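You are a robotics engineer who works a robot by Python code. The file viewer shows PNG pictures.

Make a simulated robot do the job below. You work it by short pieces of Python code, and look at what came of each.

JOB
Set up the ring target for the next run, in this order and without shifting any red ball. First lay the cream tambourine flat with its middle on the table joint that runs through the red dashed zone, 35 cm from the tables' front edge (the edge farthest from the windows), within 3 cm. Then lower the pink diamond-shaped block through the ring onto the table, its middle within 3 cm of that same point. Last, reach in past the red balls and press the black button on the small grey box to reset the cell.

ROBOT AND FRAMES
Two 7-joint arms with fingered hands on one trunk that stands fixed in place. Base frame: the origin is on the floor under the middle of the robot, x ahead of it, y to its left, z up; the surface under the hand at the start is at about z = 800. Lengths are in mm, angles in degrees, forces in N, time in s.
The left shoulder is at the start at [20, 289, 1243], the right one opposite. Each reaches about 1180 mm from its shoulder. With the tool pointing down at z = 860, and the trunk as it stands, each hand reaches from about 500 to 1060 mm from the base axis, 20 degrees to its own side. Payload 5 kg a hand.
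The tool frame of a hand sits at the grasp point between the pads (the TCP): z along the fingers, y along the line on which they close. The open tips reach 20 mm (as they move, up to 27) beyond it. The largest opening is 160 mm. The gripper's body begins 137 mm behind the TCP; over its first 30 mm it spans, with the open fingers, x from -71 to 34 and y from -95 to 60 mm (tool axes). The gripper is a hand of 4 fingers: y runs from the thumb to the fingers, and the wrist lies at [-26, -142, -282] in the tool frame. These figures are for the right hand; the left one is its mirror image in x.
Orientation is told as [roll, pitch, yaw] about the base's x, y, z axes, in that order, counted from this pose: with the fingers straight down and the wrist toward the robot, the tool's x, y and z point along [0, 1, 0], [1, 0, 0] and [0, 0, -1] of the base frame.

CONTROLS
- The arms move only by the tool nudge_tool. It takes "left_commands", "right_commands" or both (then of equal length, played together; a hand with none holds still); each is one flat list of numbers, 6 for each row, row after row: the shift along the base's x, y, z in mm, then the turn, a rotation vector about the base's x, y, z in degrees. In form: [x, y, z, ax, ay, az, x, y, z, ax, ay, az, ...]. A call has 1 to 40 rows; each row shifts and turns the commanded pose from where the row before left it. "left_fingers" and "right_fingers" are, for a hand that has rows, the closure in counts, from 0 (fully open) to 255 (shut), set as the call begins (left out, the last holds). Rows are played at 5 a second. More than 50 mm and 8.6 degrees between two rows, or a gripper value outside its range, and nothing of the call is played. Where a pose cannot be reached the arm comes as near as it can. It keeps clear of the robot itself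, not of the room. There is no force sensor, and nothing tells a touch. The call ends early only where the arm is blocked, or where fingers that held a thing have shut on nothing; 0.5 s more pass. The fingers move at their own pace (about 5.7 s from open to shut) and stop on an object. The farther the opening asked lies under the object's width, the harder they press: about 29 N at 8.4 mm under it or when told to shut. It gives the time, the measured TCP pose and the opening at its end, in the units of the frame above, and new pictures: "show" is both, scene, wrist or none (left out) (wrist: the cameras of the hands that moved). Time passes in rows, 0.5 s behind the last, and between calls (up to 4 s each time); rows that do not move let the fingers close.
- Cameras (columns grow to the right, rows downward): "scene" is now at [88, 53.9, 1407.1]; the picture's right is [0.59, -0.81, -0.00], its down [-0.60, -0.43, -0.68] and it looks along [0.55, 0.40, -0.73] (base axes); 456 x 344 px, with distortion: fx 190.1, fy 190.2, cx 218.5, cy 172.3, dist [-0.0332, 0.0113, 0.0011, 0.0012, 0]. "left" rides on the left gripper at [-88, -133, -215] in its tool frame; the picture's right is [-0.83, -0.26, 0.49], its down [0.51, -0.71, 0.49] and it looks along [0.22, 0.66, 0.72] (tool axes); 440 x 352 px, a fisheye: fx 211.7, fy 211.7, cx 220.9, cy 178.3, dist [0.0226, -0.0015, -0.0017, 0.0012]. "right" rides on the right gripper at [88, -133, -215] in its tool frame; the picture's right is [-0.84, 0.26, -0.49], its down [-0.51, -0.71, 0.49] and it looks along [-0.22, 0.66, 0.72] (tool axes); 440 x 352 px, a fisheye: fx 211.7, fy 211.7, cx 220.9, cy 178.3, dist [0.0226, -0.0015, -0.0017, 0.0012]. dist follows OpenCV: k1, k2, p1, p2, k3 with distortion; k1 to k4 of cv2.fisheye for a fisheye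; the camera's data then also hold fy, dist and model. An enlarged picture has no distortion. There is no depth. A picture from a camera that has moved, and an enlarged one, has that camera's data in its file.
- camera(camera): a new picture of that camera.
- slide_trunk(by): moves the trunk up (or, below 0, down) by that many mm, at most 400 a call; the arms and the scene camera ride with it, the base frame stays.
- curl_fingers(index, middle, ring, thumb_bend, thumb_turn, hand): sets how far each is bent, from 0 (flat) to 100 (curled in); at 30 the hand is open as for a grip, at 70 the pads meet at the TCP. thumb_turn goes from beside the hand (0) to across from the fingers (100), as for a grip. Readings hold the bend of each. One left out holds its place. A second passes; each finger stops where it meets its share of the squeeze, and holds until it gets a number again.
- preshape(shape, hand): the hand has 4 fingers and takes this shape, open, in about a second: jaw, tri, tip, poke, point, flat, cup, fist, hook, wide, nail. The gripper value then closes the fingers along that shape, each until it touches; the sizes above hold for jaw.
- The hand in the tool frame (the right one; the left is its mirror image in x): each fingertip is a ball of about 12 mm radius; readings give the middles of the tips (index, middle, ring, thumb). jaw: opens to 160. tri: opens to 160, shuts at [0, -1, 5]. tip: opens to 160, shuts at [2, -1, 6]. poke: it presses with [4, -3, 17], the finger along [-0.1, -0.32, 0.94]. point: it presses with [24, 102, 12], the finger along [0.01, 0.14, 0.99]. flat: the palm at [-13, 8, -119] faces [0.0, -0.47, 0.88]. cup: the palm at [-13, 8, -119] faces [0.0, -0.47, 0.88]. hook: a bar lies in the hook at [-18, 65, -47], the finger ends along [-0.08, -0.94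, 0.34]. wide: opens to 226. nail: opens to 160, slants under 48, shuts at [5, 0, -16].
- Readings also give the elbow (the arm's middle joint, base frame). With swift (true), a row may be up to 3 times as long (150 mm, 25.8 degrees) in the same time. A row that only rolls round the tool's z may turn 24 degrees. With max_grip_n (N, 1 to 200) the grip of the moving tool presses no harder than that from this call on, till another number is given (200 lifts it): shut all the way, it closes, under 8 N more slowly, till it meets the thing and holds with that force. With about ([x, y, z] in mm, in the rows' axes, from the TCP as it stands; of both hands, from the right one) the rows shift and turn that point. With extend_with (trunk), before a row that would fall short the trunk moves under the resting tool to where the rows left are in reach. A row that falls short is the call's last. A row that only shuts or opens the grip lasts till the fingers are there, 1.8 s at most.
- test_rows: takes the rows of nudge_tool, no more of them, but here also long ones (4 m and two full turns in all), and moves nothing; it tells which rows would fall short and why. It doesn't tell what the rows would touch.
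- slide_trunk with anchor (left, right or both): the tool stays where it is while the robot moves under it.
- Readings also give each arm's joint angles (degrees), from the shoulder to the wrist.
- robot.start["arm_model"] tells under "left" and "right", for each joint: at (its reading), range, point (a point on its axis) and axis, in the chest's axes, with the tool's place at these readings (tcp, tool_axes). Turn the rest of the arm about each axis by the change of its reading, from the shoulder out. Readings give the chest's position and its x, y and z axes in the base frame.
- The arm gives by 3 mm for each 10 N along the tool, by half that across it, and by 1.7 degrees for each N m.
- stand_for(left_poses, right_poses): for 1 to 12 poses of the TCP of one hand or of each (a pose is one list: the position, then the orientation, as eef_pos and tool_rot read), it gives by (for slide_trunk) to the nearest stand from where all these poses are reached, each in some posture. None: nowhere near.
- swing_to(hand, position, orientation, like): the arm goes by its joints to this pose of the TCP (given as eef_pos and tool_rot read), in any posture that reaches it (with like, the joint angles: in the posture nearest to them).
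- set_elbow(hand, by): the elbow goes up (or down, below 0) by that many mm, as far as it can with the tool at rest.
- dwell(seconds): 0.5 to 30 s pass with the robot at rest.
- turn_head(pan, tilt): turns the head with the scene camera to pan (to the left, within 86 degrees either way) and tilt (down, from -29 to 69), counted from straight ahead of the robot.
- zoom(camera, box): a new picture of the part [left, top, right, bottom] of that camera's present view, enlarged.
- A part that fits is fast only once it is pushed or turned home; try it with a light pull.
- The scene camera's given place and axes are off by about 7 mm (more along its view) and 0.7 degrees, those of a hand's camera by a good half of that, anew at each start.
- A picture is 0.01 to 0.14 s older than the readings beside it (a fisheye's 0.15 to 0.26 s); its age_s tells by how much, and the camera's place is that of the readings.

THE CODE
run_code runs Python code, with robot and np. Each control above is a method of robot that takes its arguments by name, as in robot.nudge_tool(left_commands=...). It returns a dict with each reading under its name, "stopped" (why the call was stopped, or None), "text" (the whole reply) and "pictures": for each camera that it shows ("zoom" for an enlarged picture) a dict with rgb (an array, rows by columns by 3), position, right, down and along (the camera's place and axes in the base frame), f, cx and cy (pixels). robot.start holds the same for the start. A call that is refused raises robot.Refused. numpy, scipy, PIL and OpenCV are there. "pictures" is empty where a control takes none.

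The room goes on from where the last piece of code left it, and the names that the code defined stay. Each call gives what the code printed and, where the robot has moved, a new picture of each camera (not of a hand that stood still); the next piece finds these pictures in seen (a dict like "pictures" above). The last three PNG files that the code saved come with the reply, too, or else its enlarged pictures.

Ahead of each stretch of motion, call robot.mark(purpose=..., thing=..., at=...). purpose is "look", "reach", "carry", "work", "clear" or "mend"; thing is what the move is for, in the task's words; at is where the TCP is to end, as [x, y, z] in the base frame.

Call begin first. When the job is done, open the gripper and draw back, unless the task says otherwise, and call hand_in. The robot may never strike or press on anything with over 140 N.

Request:
begin()

```text
The code runs in /workdir/runs/start0.
time_s: 0.0
left_eef_pos: [410.8, 519.5, 998.2]
left_tool_rot: [0.0, 0.0, 0.1]
left_grip_width: 159.5
left_shape: jaw
left_bend: [30.0, 30.0, 30.0, 30.0, 97.0]
left_fingertips: [[-11.5, 90.4, 4.9], [20.0, 92.0, 5.9], [48.7, 92.7, 0.3], [0.0, -92.8, 3.3]]
left_joint angles: [163.4, 8.6, -47.1, 141.4, -77.5, 33.0, 37.8]
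left_elbow: [170.4, 378.1, 1656.0]
right_eef_pos: [690.2, 56.3, 1036.7]
right_tool_rot: [-0.1, 0.2, 0.1]
right_grip_width: 159.4
right_shape: jaw
right_bend: [30.0, 30.0, 30.0, 30.0, 97.0]
right_fingertips: [[10.9, 91.2, 4.5], [-19.4, 91.8, 5.6], [-47.9, 93.2, 0.0], [0.5, -92.5, 2.7]]
right_joint angles: [133.0, 2.7, 48.5, 98.7, 89.9, 48.4, -86.1]
right_elbow: [364.1, -283.2, 1535.1]
trunk travel left (down, up): [-245.0, 445.0]
chest position: [8.6, 2.9, 1240.7]
chest axes: [[1.0, 0.0004, -0.0061], [-0.0004, 1.0, -0.0027], [0.0061, 0.0027, 1.0]]
head pan, tilt: [35.8, 46.9]
at 0 s; pictures: scene, right, left
```

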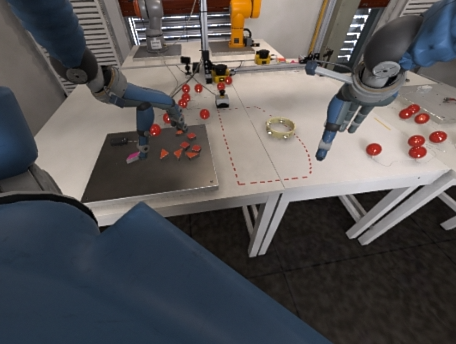

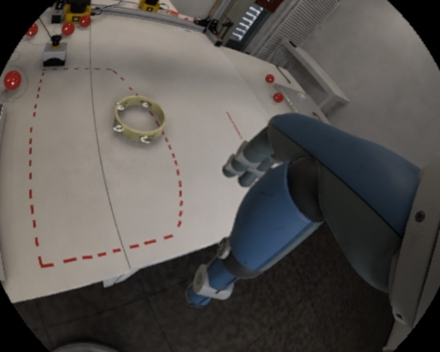

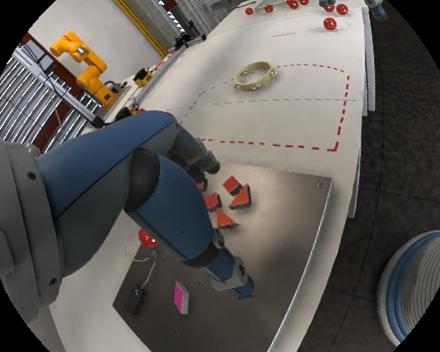

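```python
from PIL import Image
import cv2, json
print(robot.start.keys())
for k,p in robot.start['pictures'].items():
    print(k,{a:b for a,b in p.items() if a!='rgb'})
print(robot.start['arm_model'])
z1=robot.zoom(camera='scene',box=[80,60,240,210])
z2=robot.zoom(camera='scene',box=[190,70,350,220])
z3=robot.zoom(camera='scene',box=[170,50,260,130])
for z in (z1,z2,z3):
    p=z['pictures']['zoom'];print(p['rgb'].shape,{a:b for a,b in p.items() if a!='rgb'})
```

```text
dict_keys(['stopped', 'text', 'time_s', 'left_eef_pos', 'left_tool_rot', 'left_grip_width', 'left_shape', 'left_bend', 'left_fingertips', 'left_joint angles', 'left_elbow', 'right_eef_pos', 'right_tool_rot', 'right_grip_width', 'right_shape', 'right_bend', 'right_fingertips', 'right_joint angles', 'right_elbow', 'trunk travel left (down, up)', 'chest position', 'chest axes', 'head pan, tilt', 'pictures', 'arm_model'])
scene {'position': array([  88. ,   53.9, 1407.1]), 'right': array([ 0.5859, -0.8104, -0.0014]), 'down': array([-0.5959, -0.4296, -0.6785]), 'along': array([ 0.5492,  0.3983, -0.7346]), 'f': 190.1, 'cx': 218.5, 'cy': 172.3, 'fy': 190.2, 'dist': array([-0.0332,  0.0113,  0.0011,  0.0012,  0.    ]), 'model': 'radial', 'age_s': 0.027}
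right {'position': array([ 556.9,  144.6, 1252.8]), 'right': array([ 0.2605, -0.8343,  0.486 ]), 'down': array([-0.7101, -0.5066, -0.489 ]), 'along': array([ 0.6542, -0.2177, -0.7243]), 'f': 211.7, 'cx': 220.9, 'cy': 178.3, 'fy': 211.7, 'dist': array([ 0.0226, -0.0015, -0.0017,  0.0012]), 'model': 'fisheye', 'age_s': 0.172}
left {'position': array([ 276.7,  433.4, 1215.2]), 'right': array([-0.2568, -0.8362, -0.4847]), 'down': array([-0.71  ,  0.5035, -0.4923]), 'along': array([ 0.6557,  0.2177, -0.723 ]), 'f': 211.7, 'cx': 220.9, 'cy': 178.3, 'fy': 211.7, 'dist': array([ 0.0226, -0.0015, -0.0017,  0.0012]), 'model': 'fisheye', 'age_s': 0.229}
{'left': {'at': [163.39, 8.59, -47.14, 141.4, -77.52, 32.98, 37.84], 'range': [[-66.0, 170.0], [-23.0, 147.0], [-147.0, 147.0], [2.0, 144.0], [-164.0, 164.0], [-115.0, 115.0], [-172.0, 172.0]], 'point': [[12.4, 204.8, 1.6], [12.4, 285.7, 1.8], [49.5, 305.4, 129.2], [157.7, 376.5, 416.3], [203.2, 443.9, 306.6], [251.5, 538.8, 46.9], [285.1, 539.0, 3.3]], 'axis': [[0.0, -1.0, -0.0027], [-0.96, -0.0008, 0.2799], [-0.2768, -0.1468, -0.9497], [-0.7321, 0.6723, 0.1095], [-0.1719, -0.3379, 0.9253], [-0.4853, -0.7884, -0.3781], [-0.6109, -0.0036, 0.7917]], 'slides': [False, False, False, False, False, False, False], 'tcp': [397.2, 513.6, -233.5], 'tool_axes': [[-0.0005, 1.0, 0.0042], [0.9999, 0.0004, 0.0114], [0.0114, 0.0042, -0.9999]]}, 'right': {'at': [133.01, 2.75, 48.54, 98.71, 89.94, 48.39, -86.14], 'range': [[-66.0, 170.0], [-23.0, 147.0], [-147.0, 147.0], [2.0, 144.0], [-164.0, 164.0], [-115.0, 115.0], [-172.0, 172.0]], 'point': [[12.4, -211.6, 0.4], [12.4, -292.5, 0.2], [109.8, -299.2, 92.2], [353.8, -288.8, 291.1], [429.4, -187.6, 239.1], [531.9, 22.5, 83.9], [565.5, 22.7, 40.3]], 'axis': [[0.0, -1.0, -0.0027], [0.6867, 0.002, -0.727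], [0.7261, -0.0498, 0.6857], [-0.4915, 0.6598, 0.5684], [0.3653, 0.7487, -0.5532], [-0.79, -0.065, -0.6096], [0.6107, 0.004, -0.7919]], 'slides': [False, False, False, False, False, False, False], 'tcp': [677.5, 50.3, -196.4], 'tool_axes': [[-0.0006, 1.0, 0.0046], [0.9999, 0.0006, 0.0111], [0.0111, 0.0046, -0.9999]]}}
(347, 456, 3) {'position': array([  88. ,   53.9, 1407.1]), 'right': array([ 0.5859, -0.8104, -0.0014]), 'down': array([-0.5959, -0.4296, -0.6785]), 'along': array([ 0.5492,  0.3983, -0.7346]), 'f': 429.9, 'cx': 364.1, 'cy': 260.3, 'age_s': 0.027}
(347, 456, 3) {'position': array([  88. ,   53.9, 1407.1]), 'right': array([ 0.5859, -0.8104, -0.0014]), 'down': array([-0.5959, -0.4296, -0.6785]), 'along': array([ 0.5492,  0.3983, -0.7346]), 'f': 432.1, 'cx': 108.7, 'cy': 237.2, 'age_s': 0.027}
(347, 456, 3) {'position': array([  88. ,   53.9, 1407.1]), 'right': array([ 0.5859, -0.8104, -0.0014]), 'down': array([-0.5959, -0.4296, -0.6785]), 'along': array([ 0.5492,  0.3983, -0.7346]), 'f': 805.1, 'cx': 243.6, 'cy': 526.3, 'age_s': 0.027}
at 0 s; pictures: 002_zoom.png, 003_zoom.png, 004_zoom.png
```

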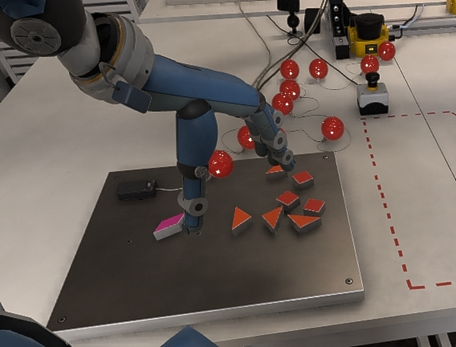

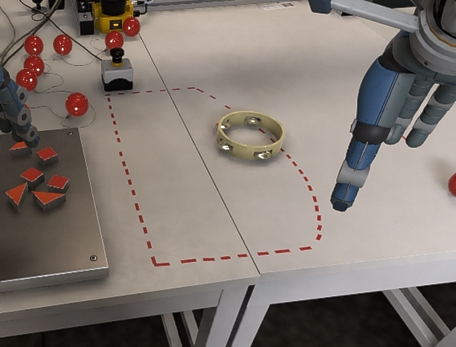

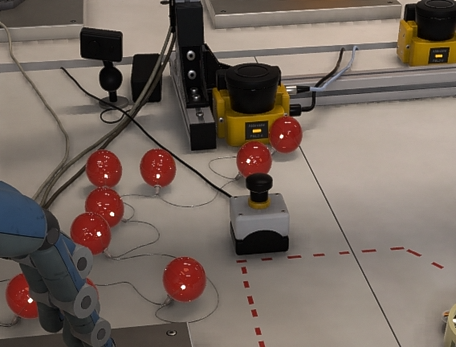

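```python
from scipy.spatial.transform import Rotation as Rot
from scipy.optimize import least_squares
np.set_printoptions(precision=2,suppress=True,linewidth=160)
def camR(p): return np.array([p['right'],p['down'],p['along']]).T
def ray(p,u,v):
    K=np.array([[p['f'],0,p['cx']],[0,p.get('fy',p['f']),p['cy']],[0,0,1.]])
    pt=np.array([[[u,v]]],float)
    if p.get('model')=='fisheye': x,y=cv2.fisheye.undistortPoints(pt,K,np.array(p['dist']))[0,0]
    elif p.get('model')=='radial': x,y=cv2.undistortPoints(pt,K,np.array(p['dist']))[0,0]
    else: x,y=(u-p['cx'])/p['f'],(v-p['cy'])/K[1,1]
    d=camR(p)@np.array([x,y,1.]); return np.array(p['position'],float),d/np.linalg.norm(d)
def onz(p,u,v,z=800):
    o,d=ray(p,u,v); return o+d*(z-o[2])/d[2]
def proj(p,P):
    P=np.atleast_2d(np.array(P,float)); c=(P-p['position'])@camR(p)
    if p.get('model')=='fisheye':
        r=np.hypot(c[:,0],c[:,1]); th=np.arctan2(r,c[:,2]); k=p['dist']
        td=th*(1+k[0]*th**2+k[1]*th**4+k[2]*th**6+k[3]*th**8); x=c[:,0]/np.maximum(r,1e-9)*td;y=c[:,1]/np.maximum(r,1e-9)*td
    else:
        x=c[:,0]/c[:,2];y=c[:,1]/c[:,2]
        if p.get('model')=='radial':
            k1,k2,p1,p2,k3=p['dist'];r2=x*x+y*y;s=1+k1*r2+k2*r2**2+k3*r2**3
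            x,y=x*s+2*p1*x*y+p2*(r2+2*x*x),y*s+p1*(r2+2*y*y)+2*p2*x*y
    return np.c_[x*p['f']+p['cx'],y*p.get('fy',p['f'])+p['cy']]
def tri(*rs):
    A=np.zeros((3,3));b=np.zeros(3)
    for o,d in rs:
        M=np.eye(3)-np.outer(d,d);A+=M;b+=M@o
    X=np.linalg.solve(A,b)
    return X,[round(float(np.linalg.norm(np.cross(X-o,d))),1) for o,d in rs]
def Z(cam,box): return robot.zoom(camera=cam,box=[int(round(b)) for b in box])['pictures']['zoom']
def save(p,name,s=2,grid=True,pts=None):
    im=cv2.resize(np.ascontiguousarray(p['rgb']),None,fx=s,fy=s,interpolation=cv2.INTER_CUBIC)
    if grid:
        for u in range(0,p['rgb'].shape[1],50):
            cv2.line(im,(int((u+.5)*s),0),(int((u+.5)*s),8),(0,255,255),1);cv2.putText(im,str(u),(u*s+2,20),0,.4,(0,255,255),1)
        for v in range(0,p['rgb'].shape[0],50):
            cv2.line(im,(0,int((v+.5)*s)),(8,int((v+.5)*s)),(0,255,255),1);cv2.putText(im,str(v),(10,v*s+4),0,.4,(0,255,255),1)
    if pts is not None:
        for u,v in proj(p,pts):
            if abs(u)<5000 and abs(v)<5000: cv2.circle(im,(int((u+.5)*s),int((v+.5)*s)),1,(0,255,0),-1)
    Image.fromarray(im).save(name)
S0=robot.start['pictures']
ts=Z('scene',[255,108,307,148]);tr=Z('right',[100,85,180,155]);tl=Z('left',[222,50,290,104])
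save(ts,'a.png');save(tr,'b.png');save(tl,'c.png')
for n,(u,v) in dict(tamb=(281,130),pink=(133,158),button=(222,105),jfront=(284,187),c1=(238,183)).items(): print(n,onz(S0['scene'],u,v))
```

```text
tamb [999.56 289.97 800.  ]
pink [380.49 764.3  800.  ]
button [1037.96  713.83  800.  ]
jfront [631.81 119.51 800.  ]
c1 [540.26 282.48 800.  ]
at 0 s; pictures: a.png, b.png, c.png
```

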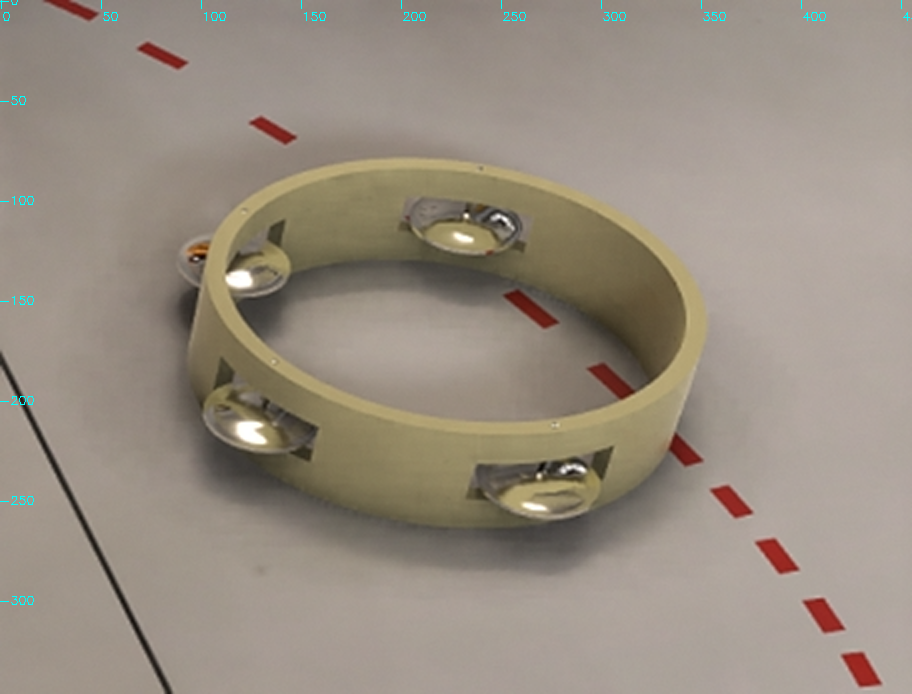

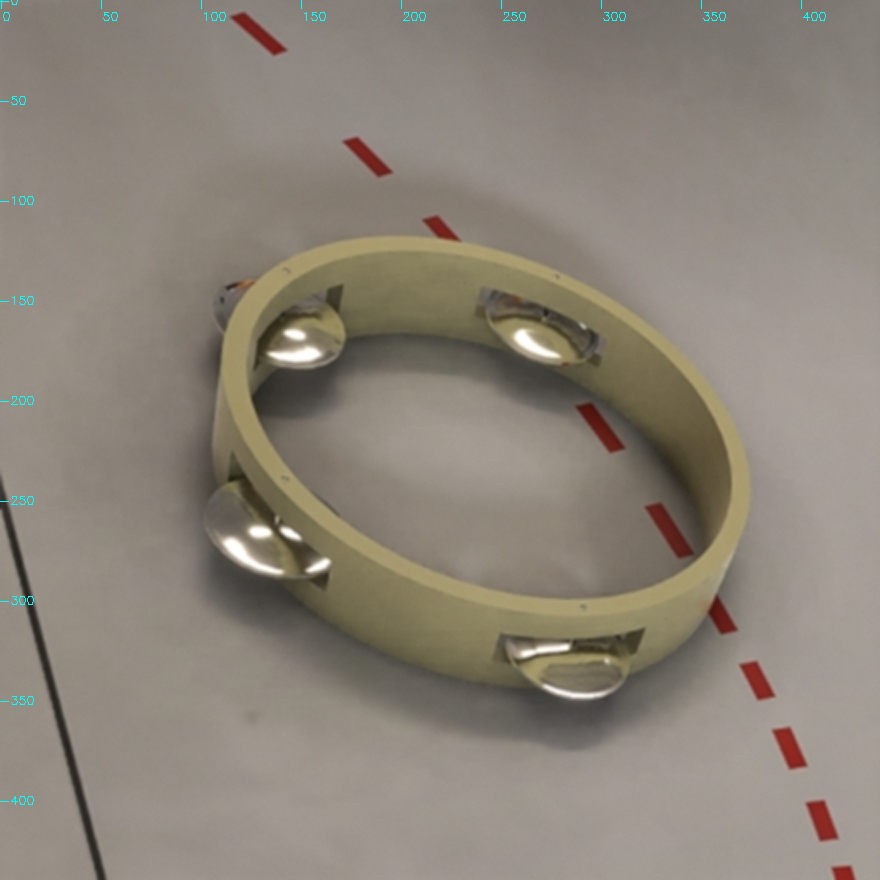

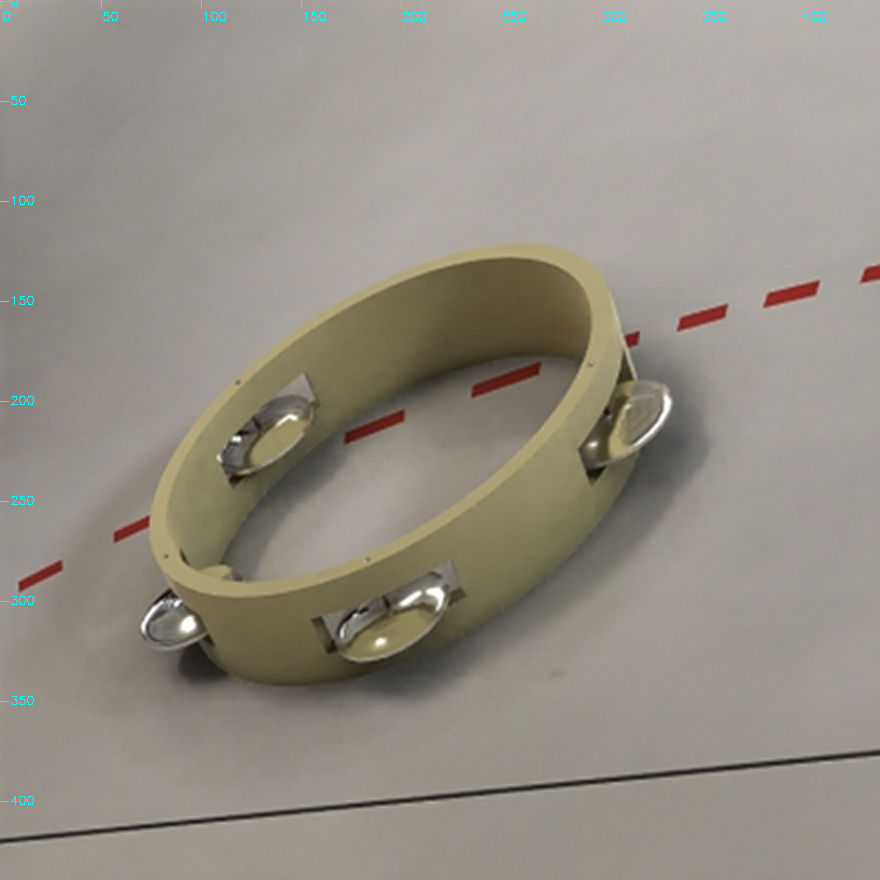

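```python
def r2(p,u,v): return ray(p,(u+.5)/2-.5,(v+.5)/2-.5)
def o2(p,u,v,z=800): return onz(p,(u+.5)/2-.5,(v+.5)/2-.5,z)
M={'A':[(481,168),(557,276),(238,383)],'B':[(244,212),(287,271),(167,556)],'C':[(274,362),(285,479),(368,560)],'D':[(555,426),(583,607),(590,365)],'spot':[(261,570),(252,717),(557,674)]}
for k,m in M.items():
    rs=[r2(p,*uv) for p,uv in zip((ts,tr,tl),m)]
    print(k,tri(*rs),tri(*rs[1:]))
es=Z('scene',[228,155,322,205]);er=Z('right',[25,205,195,305]);el=Z('left',[310,60,385,165])
save(es,'a.png');save(er,'b.png');save(el,'c.png')
```

```text
A (array([1046.86,  316.53,  844.69]), [3.8, 3.9, 1.9]) (array([1042.26,  318.09,  846.85]), [2.1, 2.1])
B (array([980.97, 366.81, 844.84]), [3.0, 3.6, 1.4]) (array([978.21, 367.91, 846.77]), [2.1, 2.1])
C (array([913.65, 324.26, 843.24]), [3.0, 3.4, 0.9]) (array([911.  , 325.52, 845.42]), [1.7, 1.7])
D (array([932.71, 244.36, 842.03]), [3.8, 4.0, 0.7]) (array([928.2 , 246.5 , 845.24]), [1.5, 1.5])
spot (array([864.66, 298.12, 808.65]), [3.6, 3.7, 0.3]) (array([861.64, 299.73, 811.81]), [1.5, 1.5])
at 0 s; pictures: a.png, b.png, c.png
```

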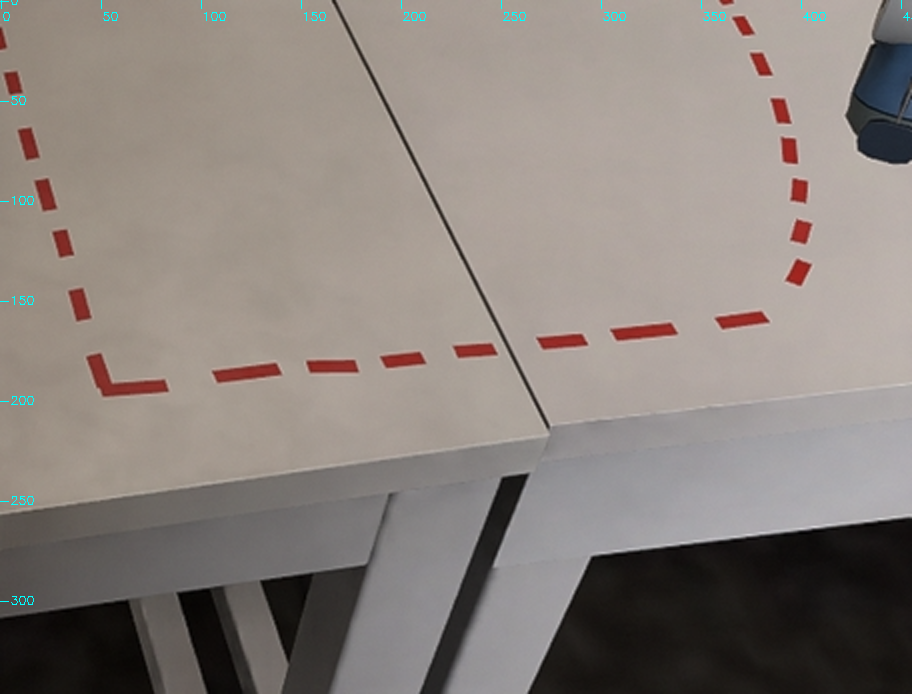

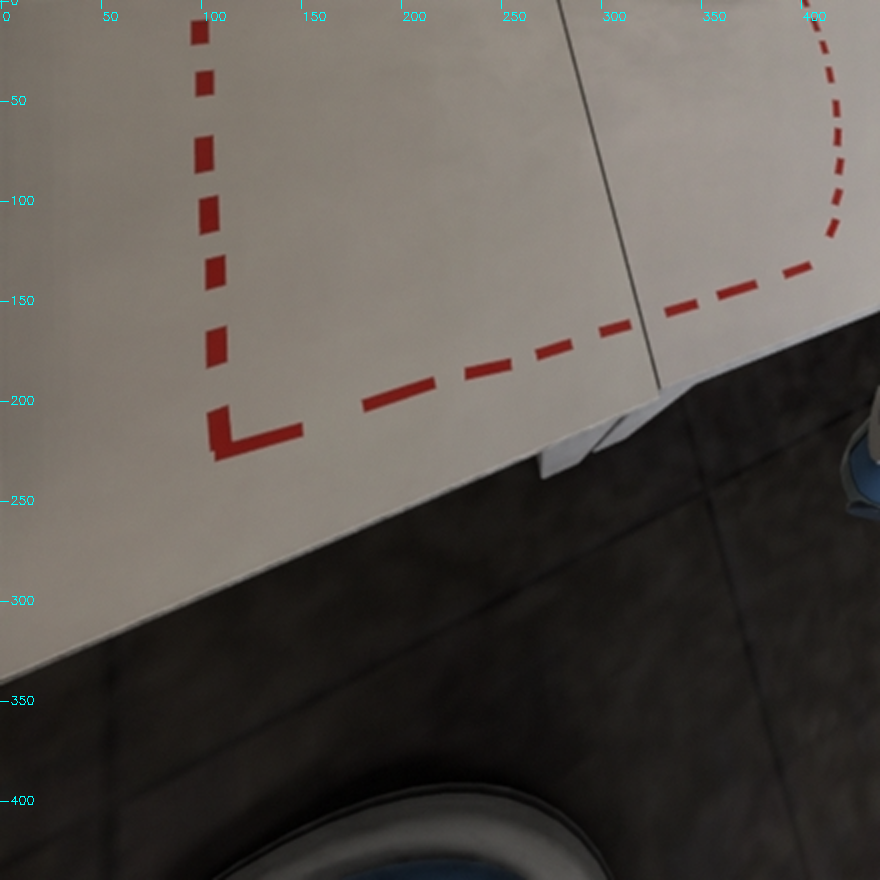

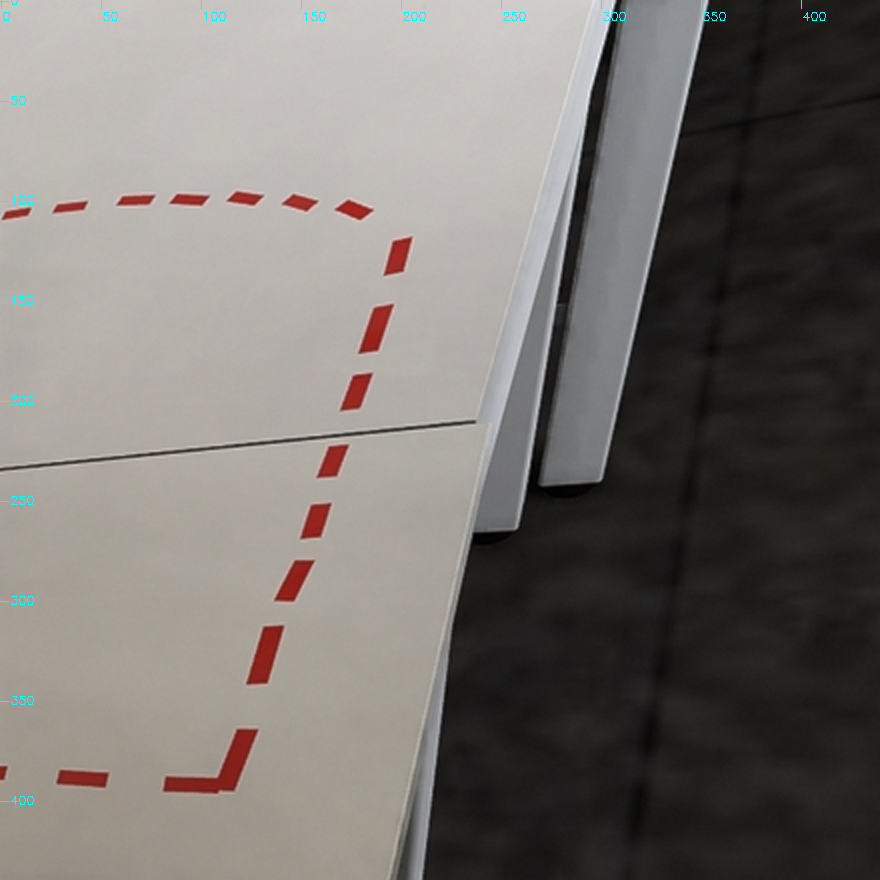

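```python
M2={'jend':[(549,427),(659,387),(476,421)],'corner':[(103,397),(215,461),(234,790)],'d1':[(769,321),(811,268),(412,237)],'d2':[(453,347),(599,328),(317,477)]}
for k,m in M2.items():
    rs=[r2(p,*uv) for p,uv in zip((es,er,el),m)]
    print(k,tri(*rs),tri(*rs[1:]))
ps=Z('scene',[106,128,166,174]);pl=Z('left',[150,268,215,328]);pl2=Z('left',[100,150,345,352])
save(ps,'a.png');save(pl,'b.png');save(pl2,'c.png')
```

```text
jend (array([628.41, 118.59, 801.56]), [4.6, 4.4, 2.6]) (array([625.99, 123.01, 808.67]), [0.4, 0.4])
corner (array([533.46, 277.21, 803.8 ]), [4.8, 3.2, 3.7]) (array([533.18, 278.97, 810.17]), [0.7, 0.7])
d1 (array([736.43,  63.43, 803.7 ]), [4.5, 5.1, 1.4]) (array([731.58,  68.98, 810.77]), [1.1, 1.1])
d2 (array([644.28, 168.8 , 803.35]), [4.1, 3.4, 2.6]) (array([642.23, 171.88, 809.24]), [0.3, 0.3])
at 0 s; pictures: a.png, b.png, c.png
```

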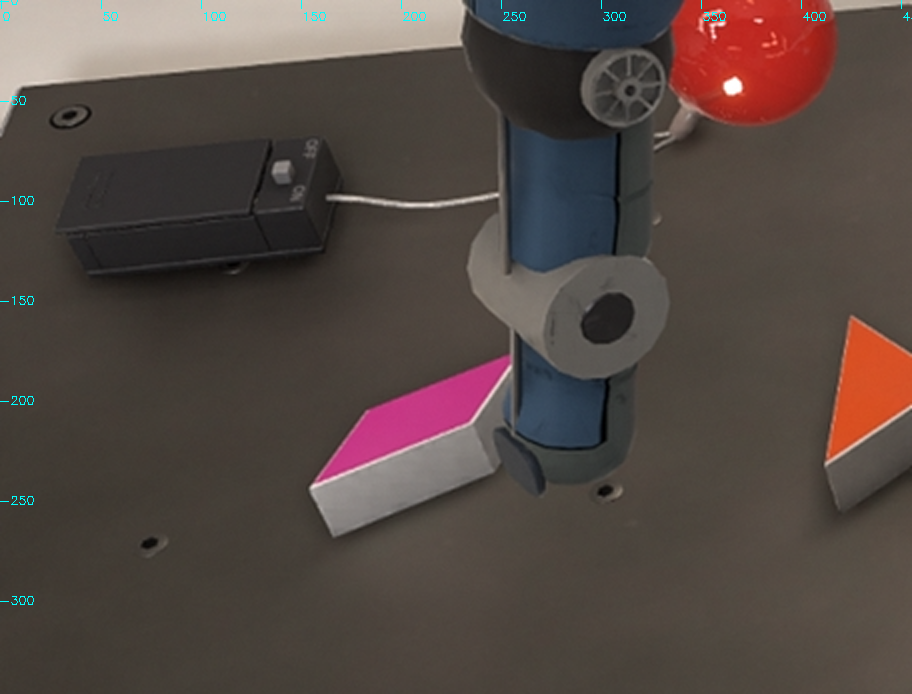

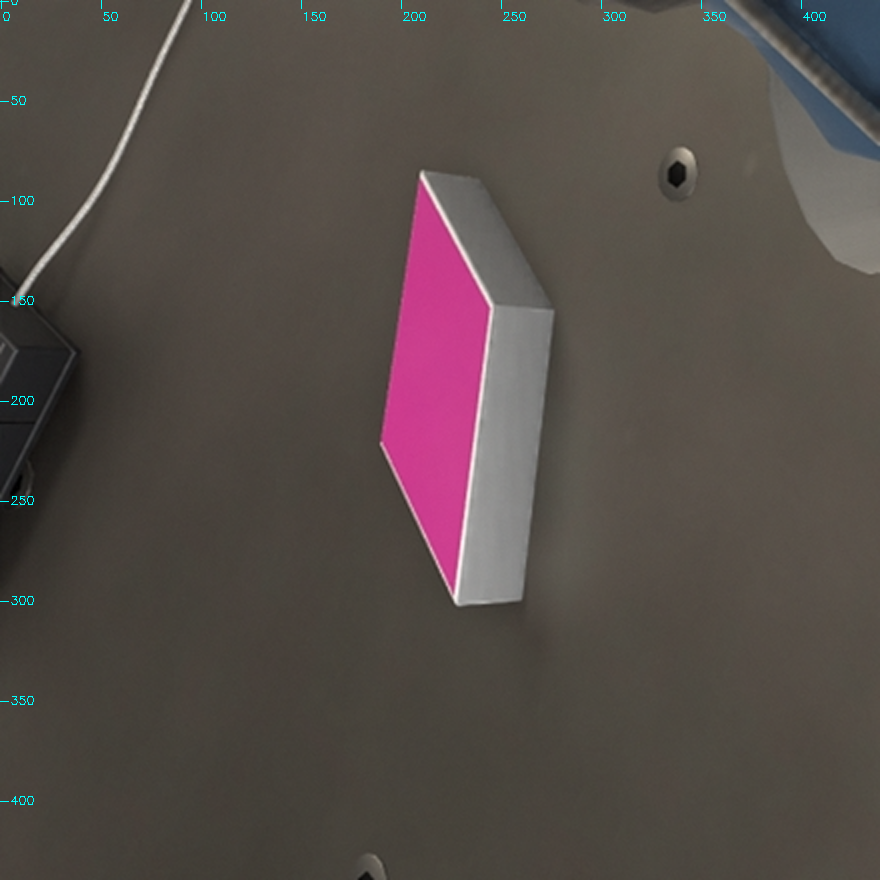

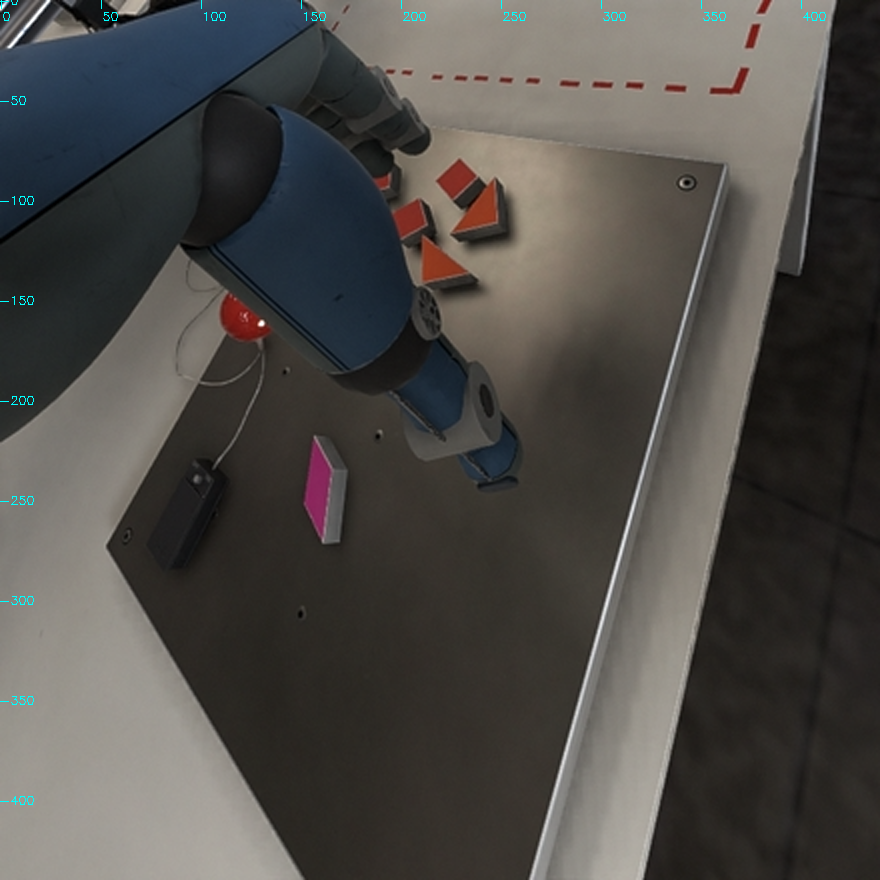

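```python
bs=Z('scene',[196,72,250,122]);br=Z('right',[20,15,95,85]);ws=Z('scene',[140,110,245,200])
save(bs,'a.png');save(br,'b.png');save(ws,'c.png')
```

```text
at 0 s; pictures: a.png, b.png, c.png
```

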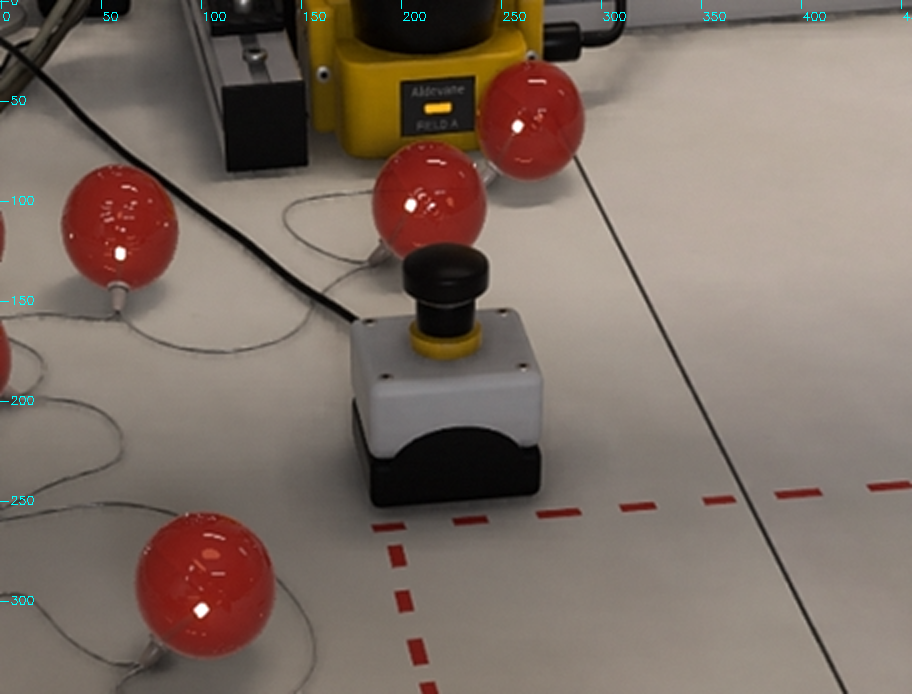

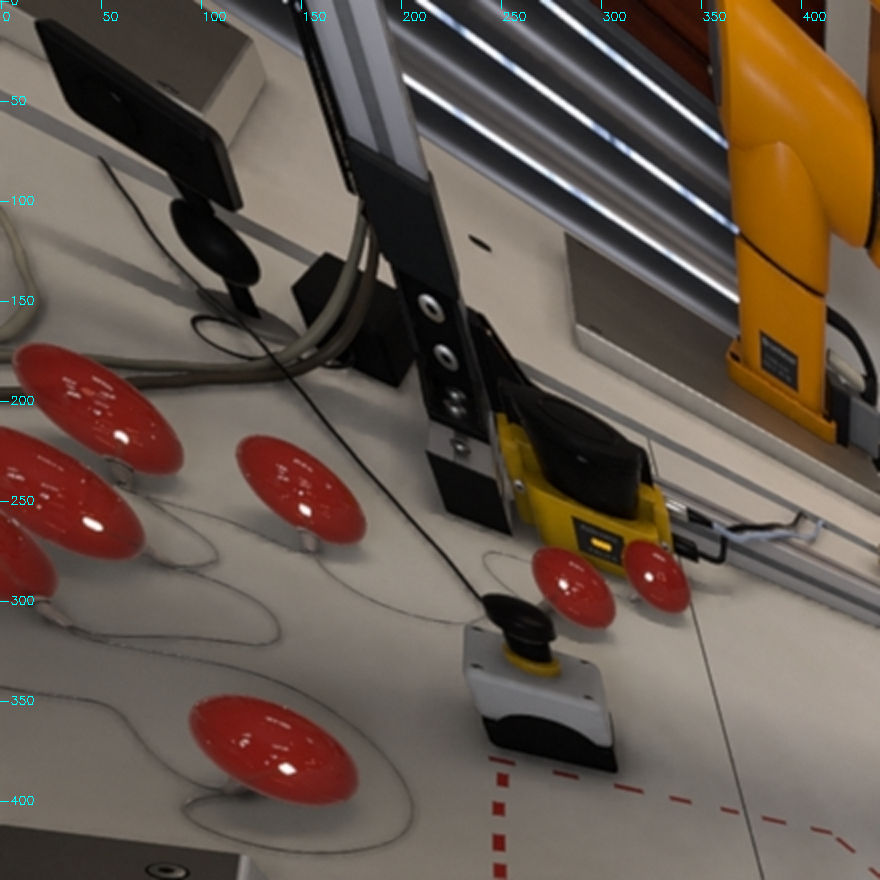

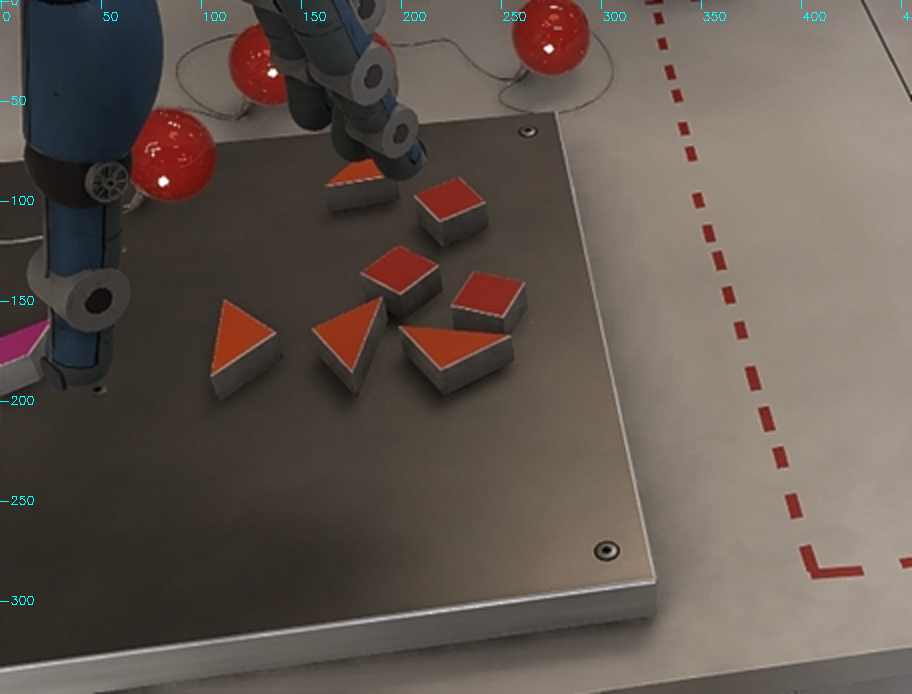

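```python
obs=[] # (name, camname, pic, u, v) in 2x px
for k,m in M.items():
    for c,p,uv in zip(('scene','right','left'),(ts,tr,tl),m): obs.append((k,c,p,*uv))
for k,m in M2.items():
    for c,p,uv in zip(('scene','right','left'),(es,er,el),m): obs.append((k,c,p,*uv))
obs+=[('P1','scene',ps,310,488),('P1','left',pl,457,604),('P1b','scene',ps,333,537),('P1b','left',pl,522,600),
('P2','scene',ps,473,424),('P2','left',pl,492,307),('P2b','scene',ps,494,472),('P2b','left',pl,554,310),
('P4','scene',ps,366,410),('P4','left',pl,381,443),
('sc1','scene',ps,606,491),('sc1','left',pl,678,174),('sc2','scene',ps,151,544),('sc2','left',pl2,301,613),
('sc3','scene',ps,70,116),('sc3','left',pl2,127,535),('sc4','scene',ws,606,550),('sc4','left',pl2,686,183),
('sc5','scene',ws,528,131),('sc5','right',br,167,871),
('bx1','scene',bs,385,377),('bx1','right',br,474,665),('bx2','scene',bs,523,366),('bx2','right',br,588,697),('bx3','scene',bs,369,322),('bx3','right',br,474,629),
('dc','scene',bs,389,527),('dc','right',br,502,761),('dc2','scene',bs,719,500),('dc2','right',br,730,810),
('led','scene',bs,438,108),('led','right',br,601,545),('btn','scene',bs,446,260),('btn','right',br,518,611)]
tabpts=['spot','jend','corner','d1','d2','dc','dc2']; platepts=['P1b','P2b','sc1','sc2','sc3','sc4','sc5']; rimpts=list('ABCD')
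CAMS=['scene','right','left']
def corr(p,e):
    R=camR(p);R2=R@Rot.from_rotvec(np.radians(e[3:])).as_matrix()
    q=dict(p);q['position']=np.array(p['position'])+R@e[:3];q['right'],q['down'],q['along']=R2.T;return q
def BA(obs,groups,verbose=True):
    names=sorted({o[0] for o in obs})
    X0=[tri(*[r2(o[2],o[3],o[4]) for o in obs if o[0]==n])[0] for n in names]
    sig=np.array([[5,5,9,.5,.5,.5],[3,3,5,.3,.3,.3],[3,3,5,.3,.3,.3]])
    def f(x):
        E=x[:18].reshape(3,6);X=dict(zip(names,x[18:].reshape(-1,3)));r=list((E/sig).ravel())
        for n,c,p,u,v in obs:
            q=corr(p,E[CAMS.index(c)]);o,d=r2(q,u,v);w=X[n]-o;w/=np.linalg.norm(w)
            r+=list(np.cross(w,d)/0.0008)
        for g in groups:
            zs=np.array([X[n][2] for n in g if n in X]);r+=list((zs-zs.mean())/0.5)
        return np.array(r)
    s=least_squares(f,np.r_[np.zeros(18),np.ravel(X0)])
    cov=np.linalg.inv(s.jac.T@s.jac);sd=np.sqrt(np.diag(cov))
    E=dict(zip(CAMS,s.x[:18].reshape(3,6)));X=dict(zip(names,s.x[18:].reshape(-1,3)))
    if verbose:
        print('cost',s.cost,E)
        for i,n in enumerate(names): print(n,X[n],sd[18+3*i:21+3*i])
    return E,X
E,X=BA(obs,[tabpts,platepts,rimpts,['P1','P2','P4'],['bx1','bx2','bx3']])
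```

```text
cost 11.659720274859366 {'scene': array([ 2.71, -5.95,  7.51, -0.16, -0.2 ,  0.44]), 'right': array([ 0.49, -0.75,  2.35, -0.28,  0.48,  0.06]), 'left': array([ 1.51,  2.78, -4.89, -0.21, -0.32, -0.04])}
A [1062.03  317.82  833.77] [8.29 3.21 5.51]
B [995.58 369.23 833.82] [7.54 3.21 5.5 ]
C [924.72 325.43 833.8 ] [6.77 2.93 5.48]
D [942.02 244.19 833.8 ] [6.95 2.91 5.5 ]
P1 [337.57 723.23 849.76] [3.2  5.75 5.59]
P1b [337.45 723.64 830.1 ] [3.18 5.53 5.41]
P2 [381.87 708.11 849.69] [3.25 5.55 5.59]
P2b [382.16 707.94 830.09] [3.19 5.34 5.41]
P4 [367.66 737.76 849.77] [3.27 5.92 5.6 ]
btn [1029.91  705.08  898.46] [8.6  6.55 5.41]
bx1 [987.19 708.33 862.6 ] [7.84 6.06 5.44]
bx2 [1030.95  663.57  862.54] [8.3  5.69 5.45]
bx3 [1024.41  744.37  862.64] [8.3  6.5  5.45]
corner [535.64 277.61 800.02] [3.44 2.34 5.62]
d1 [738.31  63.   800.2 ] [5.   3.38 5.67]
d2 [646.32 168.43 799.94] [4.19 2.67 5.64]
dc [972.47 696.6  800.02] [7.62 5.83 5.67]
dc2 [1079.7   586.16  799.98] [8.73 5.   5.67]
jend [629.55 118.7  799.72] [4.07 2.9  5.65]
led [1310.78  906.23  828.9 ] [13.62 10.56  6.9 ]
sc1 [395.88 673.89 830.1 ] [3.17 4.96 5.41]
sc2 [305.16 764.97 830.07] [3.27 6.01 5.41]
sc3 [412.36 970.85 830.09] [3.79 8.52 5.41]
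sc4 [468.86 363.51 830.11] [3.11 2.45 5.37]
sc5 [738.67 635.14 830.13] [5.22 4.75 5.4 ]
spot [873.39 298.81 799.91] [6.3  2.82 5.67]
at 0 s; pictures: none, as the robot has not moved
```

```python
C=lambda p,c: corr(p,E[c])
J=[o2(C(es,'scene'),549,427),o2(C(es,'scene'),334,0),o2(C(ts,'scene'),0,357),o2(C(ts,'scene'),169,692),o2(C(bs,'scene'),846,692),o2(C(bs,'scene'),577,160),
o2(C(er,'right'),659,387),o2(C(er,'right'),559,0),o2(C(tr,'right'),102,878),o2(C(el,'left'),0,469),o2(C(tl,'left'),0,841),o2(C(tl,'left'),878,753)]
J=np.array(J)[:,:2];m=J.mean(0);jd=np.linalg.svd(J-m)[2][0];jd*=np.sign(jd[0]);jn=np.array([-jd[1],jd[0]])
print(J,(J-m)@jn,jd,np.degrees(np.arctan2(jd[1],jd[0])))
j0=m+jd*((J[0]-m)@jd)
for n,P in dict(L0=o2(C(es,'scene'),0,515),L1=o2(C(es,'scene'),548,434),R0=o2(C(es,'scene'),553,426),R1=o2(C(es,'scene'),910,382),Lr=o2(C(er,'right'),0,681),Ll=o2(C(el,'left'),489,424)).items(): print(n,P,(P[:2]-j0)@jd,(P[:2]-j0)@jn)
TGT=j0+jd*347.5;print('target',TGT)
def circ(P):
    P=np.array(P)[:,:2];s=least_squares(lambda x:np.linalg.norm(P-x[:2],axis=1)-x[2],[*P.mean(0),70]);return s.x,s.fun
print(circ([X[k] for k in 'ABCD']))
q=C(tr,'right')
print('outer',circ([o2(q,u,v,833.8) for u,v in [(222,365),(400,236),(751,490),(583,614),(690,365),(400,566),(300,252)]]))
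print('inner',circ([o2(q,u,v,833.8) for u,v in [(247,370),(400,250),(733,480),(583,598),(400,549)]]))
cc=circ([X[k] for k in 'ABCD'])[0]
for k in 'ABCD': print(k,np.degrees(np.arctan2(*(X[k][:2]-cc[:2])[::-1])))
q=C(pl,'left');PB=np.array([o2(q,u,v,849.8) for u,v in [(457,604),(492,307),(421,171),(381,443)]]);print(PB,PB.mean(0),[np.linalg.norm(PB[i]-PB[i-1]) for i in range(4)])
def top(p,x0,x1,y0,y1,z=800,res=1.):
    xs=np.arange(x1,x0,-res);ys=np.arange(y1,y0,-res);XX,YY=np.meshgrid(xs,ys,indexing='ij')
    uv=proj(p,np.c_[XX.ravel(),YY.ravel(),np.full(XX.size,z)]).astype(np.float32).reshape(*XX.shape,2)
    im=cv2.remap(np.ascontiguousarray(p['rgb']),uv[...,0],uv[...,1],cv2.INTER_CUBIC)
    for x in range(int(np.ceil(x0/100))*100,x1,100):
        r=int((x1-x)/res);cv2.line(im,(0,r),(10,r),(0,255,255));cv2.putText(im,str(x),(12,r+4),0,.4,(0,255,255))
    for y in range(int(np.ceil(y0/100))*100,y1,100):
        r=int((y1-y)/res);cv2.line(im,(r,0),(r,10),(0,255,255));cv2.putText(im,str(y),(r-10,22),0,.4,(0,255,255))
    return im
big=Z('scene',[90,60,340,220])
Image.fromarray(top(C(big,'scene'),100,1500,-200,1200,res=1.5)).save('a.png')
a=np.linspace(0,2*np.pi,60)
save(C(ts,'scene'),'b.png',pts=np.r_[np.c_[cc[0]+(cc[2]+3)*np.cos(a),cc[1]+(cc[2]+3)*np.sin(a),a*0+833.8]])
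save(Z('scene',[130,0,300,120]),'c.png')
```

```text
[[ 628.68  118.13]
 [ 829.45  318.02]
 [ 926.17  414.78]
 [ 807.35  296.3 ]
 [ 972.92  460.34]
 [1357.45  843.9 ]
 [ 629.68  118.9 ]
 [ 837.02  325.09]
 [ 808.03  296.58]
 [ 756.35  245.59]
 [ 970.44  459.65]
 [ 766.93  257.11]] [-0.11 -0.14  0.16  0.06 -0.54 -0.11 -0.27 -0.48 -0.22  0.12  0.72  0.81] [0.71 0.71] 44.881879749945405
L0 [460.09 279.59 800.  ] -5.528608006492262 233.26364823208093
L1 [624.98 117.04 800.  ] -3.3942430940669825 1.7290780705184965
R0 [630.14 116.98 800.  ] 0.21998700620919112 -1.9501185727224013
R1 [739.36   3.21 800.  ] -2.663739071815382 -159.63519103864226
Lr [460.05 279.56 800.  ] -5.571292973586087 233.27473007070418
Ll [624.46 117.6  800.  ] -3.368779019217308 2.495088572590176
target [874.83 363.42]
(array([992.08, 296.82,  72.84]), array([ 0.2 , -0.34,  0.35, -0.2 ]))
outer (array([992.32, 297.2 ,  75.09]), array([ 0.55, -0.25,  0.79,  0.65, -0.87, -1.31,  0.43]))
inner (array([992.79, 296.76,  69.37]), array([ 0.7 , -0.31,  0.02,  0.5 , -0.9 ]))
A 16.709752133539258
B 87.23473154502074
C 156.98037209499924
D -133.56375433075064
[[337.54 723.17 849.8 ]
 [381.75 708.19 849.8 ]
 [411.82 722.07 849.8 ]
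 [367.64 737.66 849.8 ]] [374.69 722.77 849.8 ] [np.float64(33.40965618973236), np.float64(46.683385137774785), np.float64(33.11688167176929), np.float64(46.842470702695245)]
at 0 s; pictures: a.png, b.png, c.png
```

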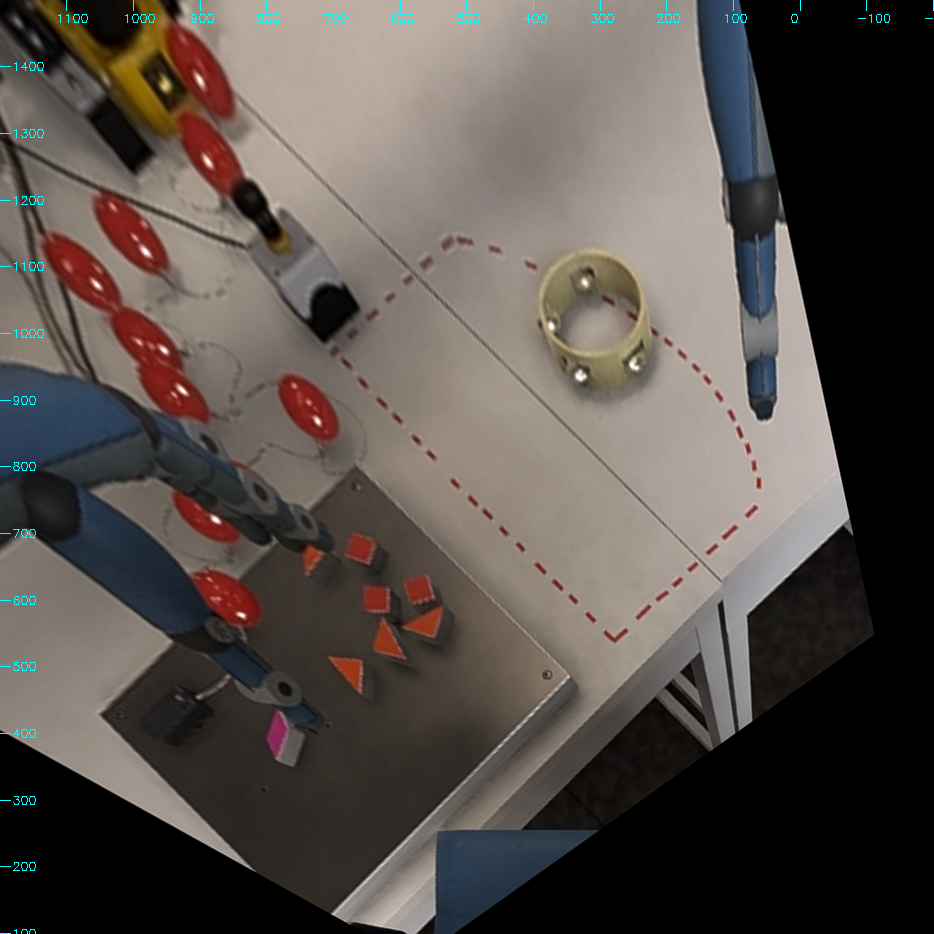

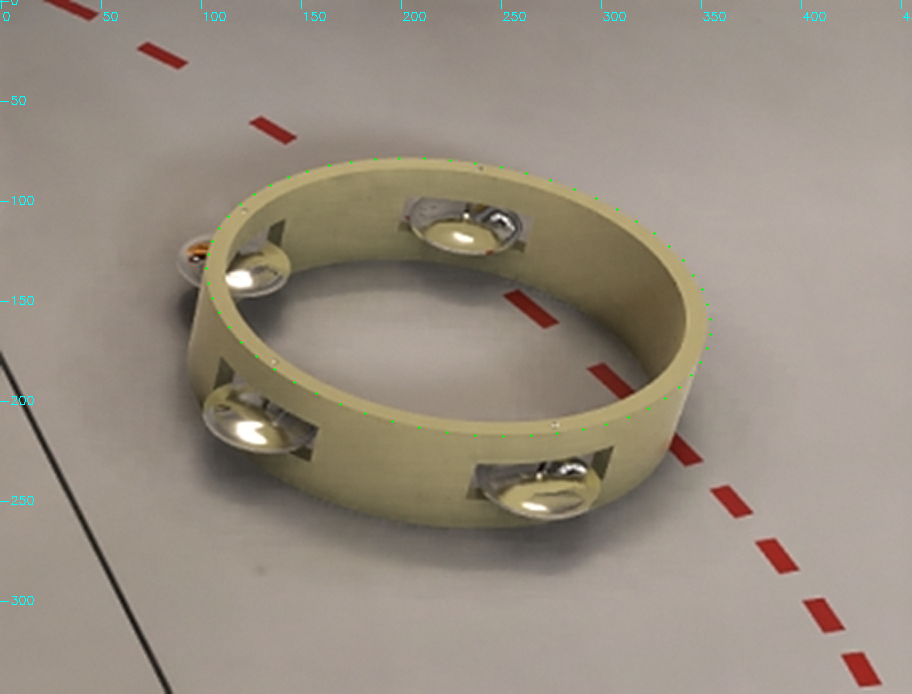

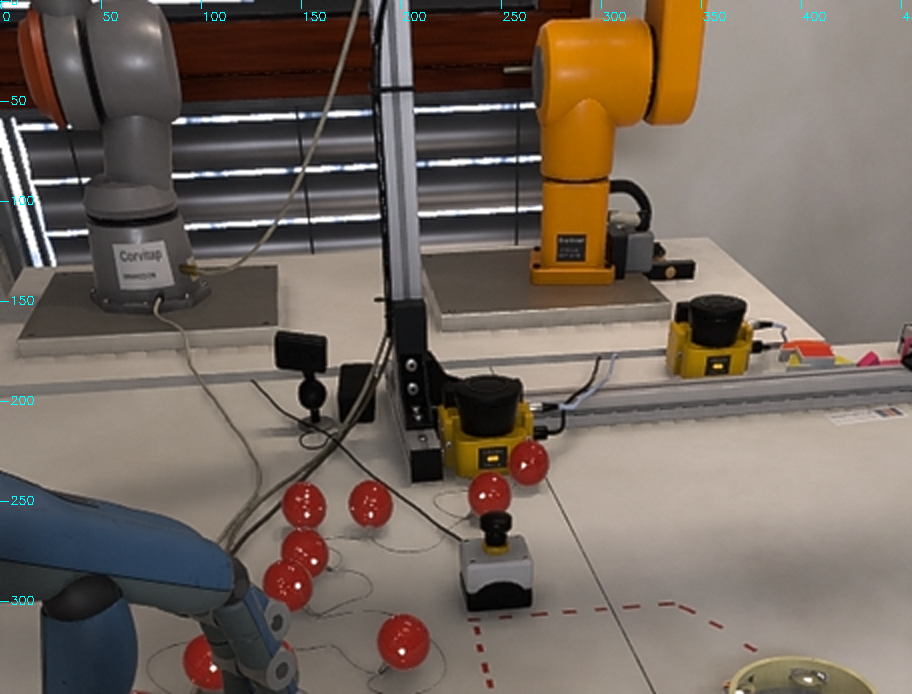

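```python
save(Z('scene',[290,70,400,175]),'a.png');save(Z('scene',[255,40,320,85]),'b.png');save(Z('right',[170,110,340,320]),'c.png')
R0=np.array([[0,1,0],[1,0,0],[0,0,-1.]]).T
def Rt(rpy): return Rot.from_euler('xyz',rpy,degrees=True).as_matrix()@R0
AM=robot.start['arm_model']['left']
def fk(q,chest):
    R=np.eye(3);t=np.zeros(3);pts=[]
    for i in range(7):
        a=np.array(AM['axis'][i]);p=np.array(AM['point'][i]);pts.append(R@p+t)
        Ri=Rot.from_rotvec(a/np.linalg.norm(a)*np.radians(q[i]-AM['at'][i])).as_matrix()
        t=R@(p-Ri@p)+t;R=R@Ri
    A=np.array(robot.start['chest axes']).T
    return A@(R@np.array(AM['tcp'])+t)+chest,A@R@np.array(AM['tool_axes']).T,np.array(pts)@A.T+chest
print(fk(AM['at'],np.array(robot.start['chest position'])))
for nm,pose in dict(t0=[992,290,825,0,0,0],t10=[992,297,825,0,0,10],tm6=[992,285,825,0,0,-6],tm58=[992,297,825,0,0,-58],rim=[921,282,825,0,0,12],blk=[375,723,848,0,0,71],put=[875,363,818,0,0,30],btn=[935,680,940,0,-12,22]).items():
    r=robot.stand_for(left_poses=[pose]);print(nm,r['text'])
```

```text
(array([ 404.17,  516.03, 1003.39]), array([[-0.  ,  1.  ,  0.01],
       [ 1.  ,  0.  ,  0.  ],
       [ 0.  ,  0.01, -1.  ]]), array([[  20.93,  207.71, 1241.67],
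       [  20.9 ,  288.61, 1241.65],
       [  58.77,  308.67, 1368.77],
       [ 168.69,  380.59, 1655.02],
       [ 213.49,  447.71, 1544.86],
       [ 260.17,  541.93, 1284.61],
       [ 293.5 ,  542.02, 1240.81]]))
t0 by: None
t10 by: None
tm6 by: None
tm58 by: None
rim by: -100.0
blk by: 0.0
put by: -100.0
btn by: 0.0
at 0 s; pictures: scene, a.png, b.png, c.png
```

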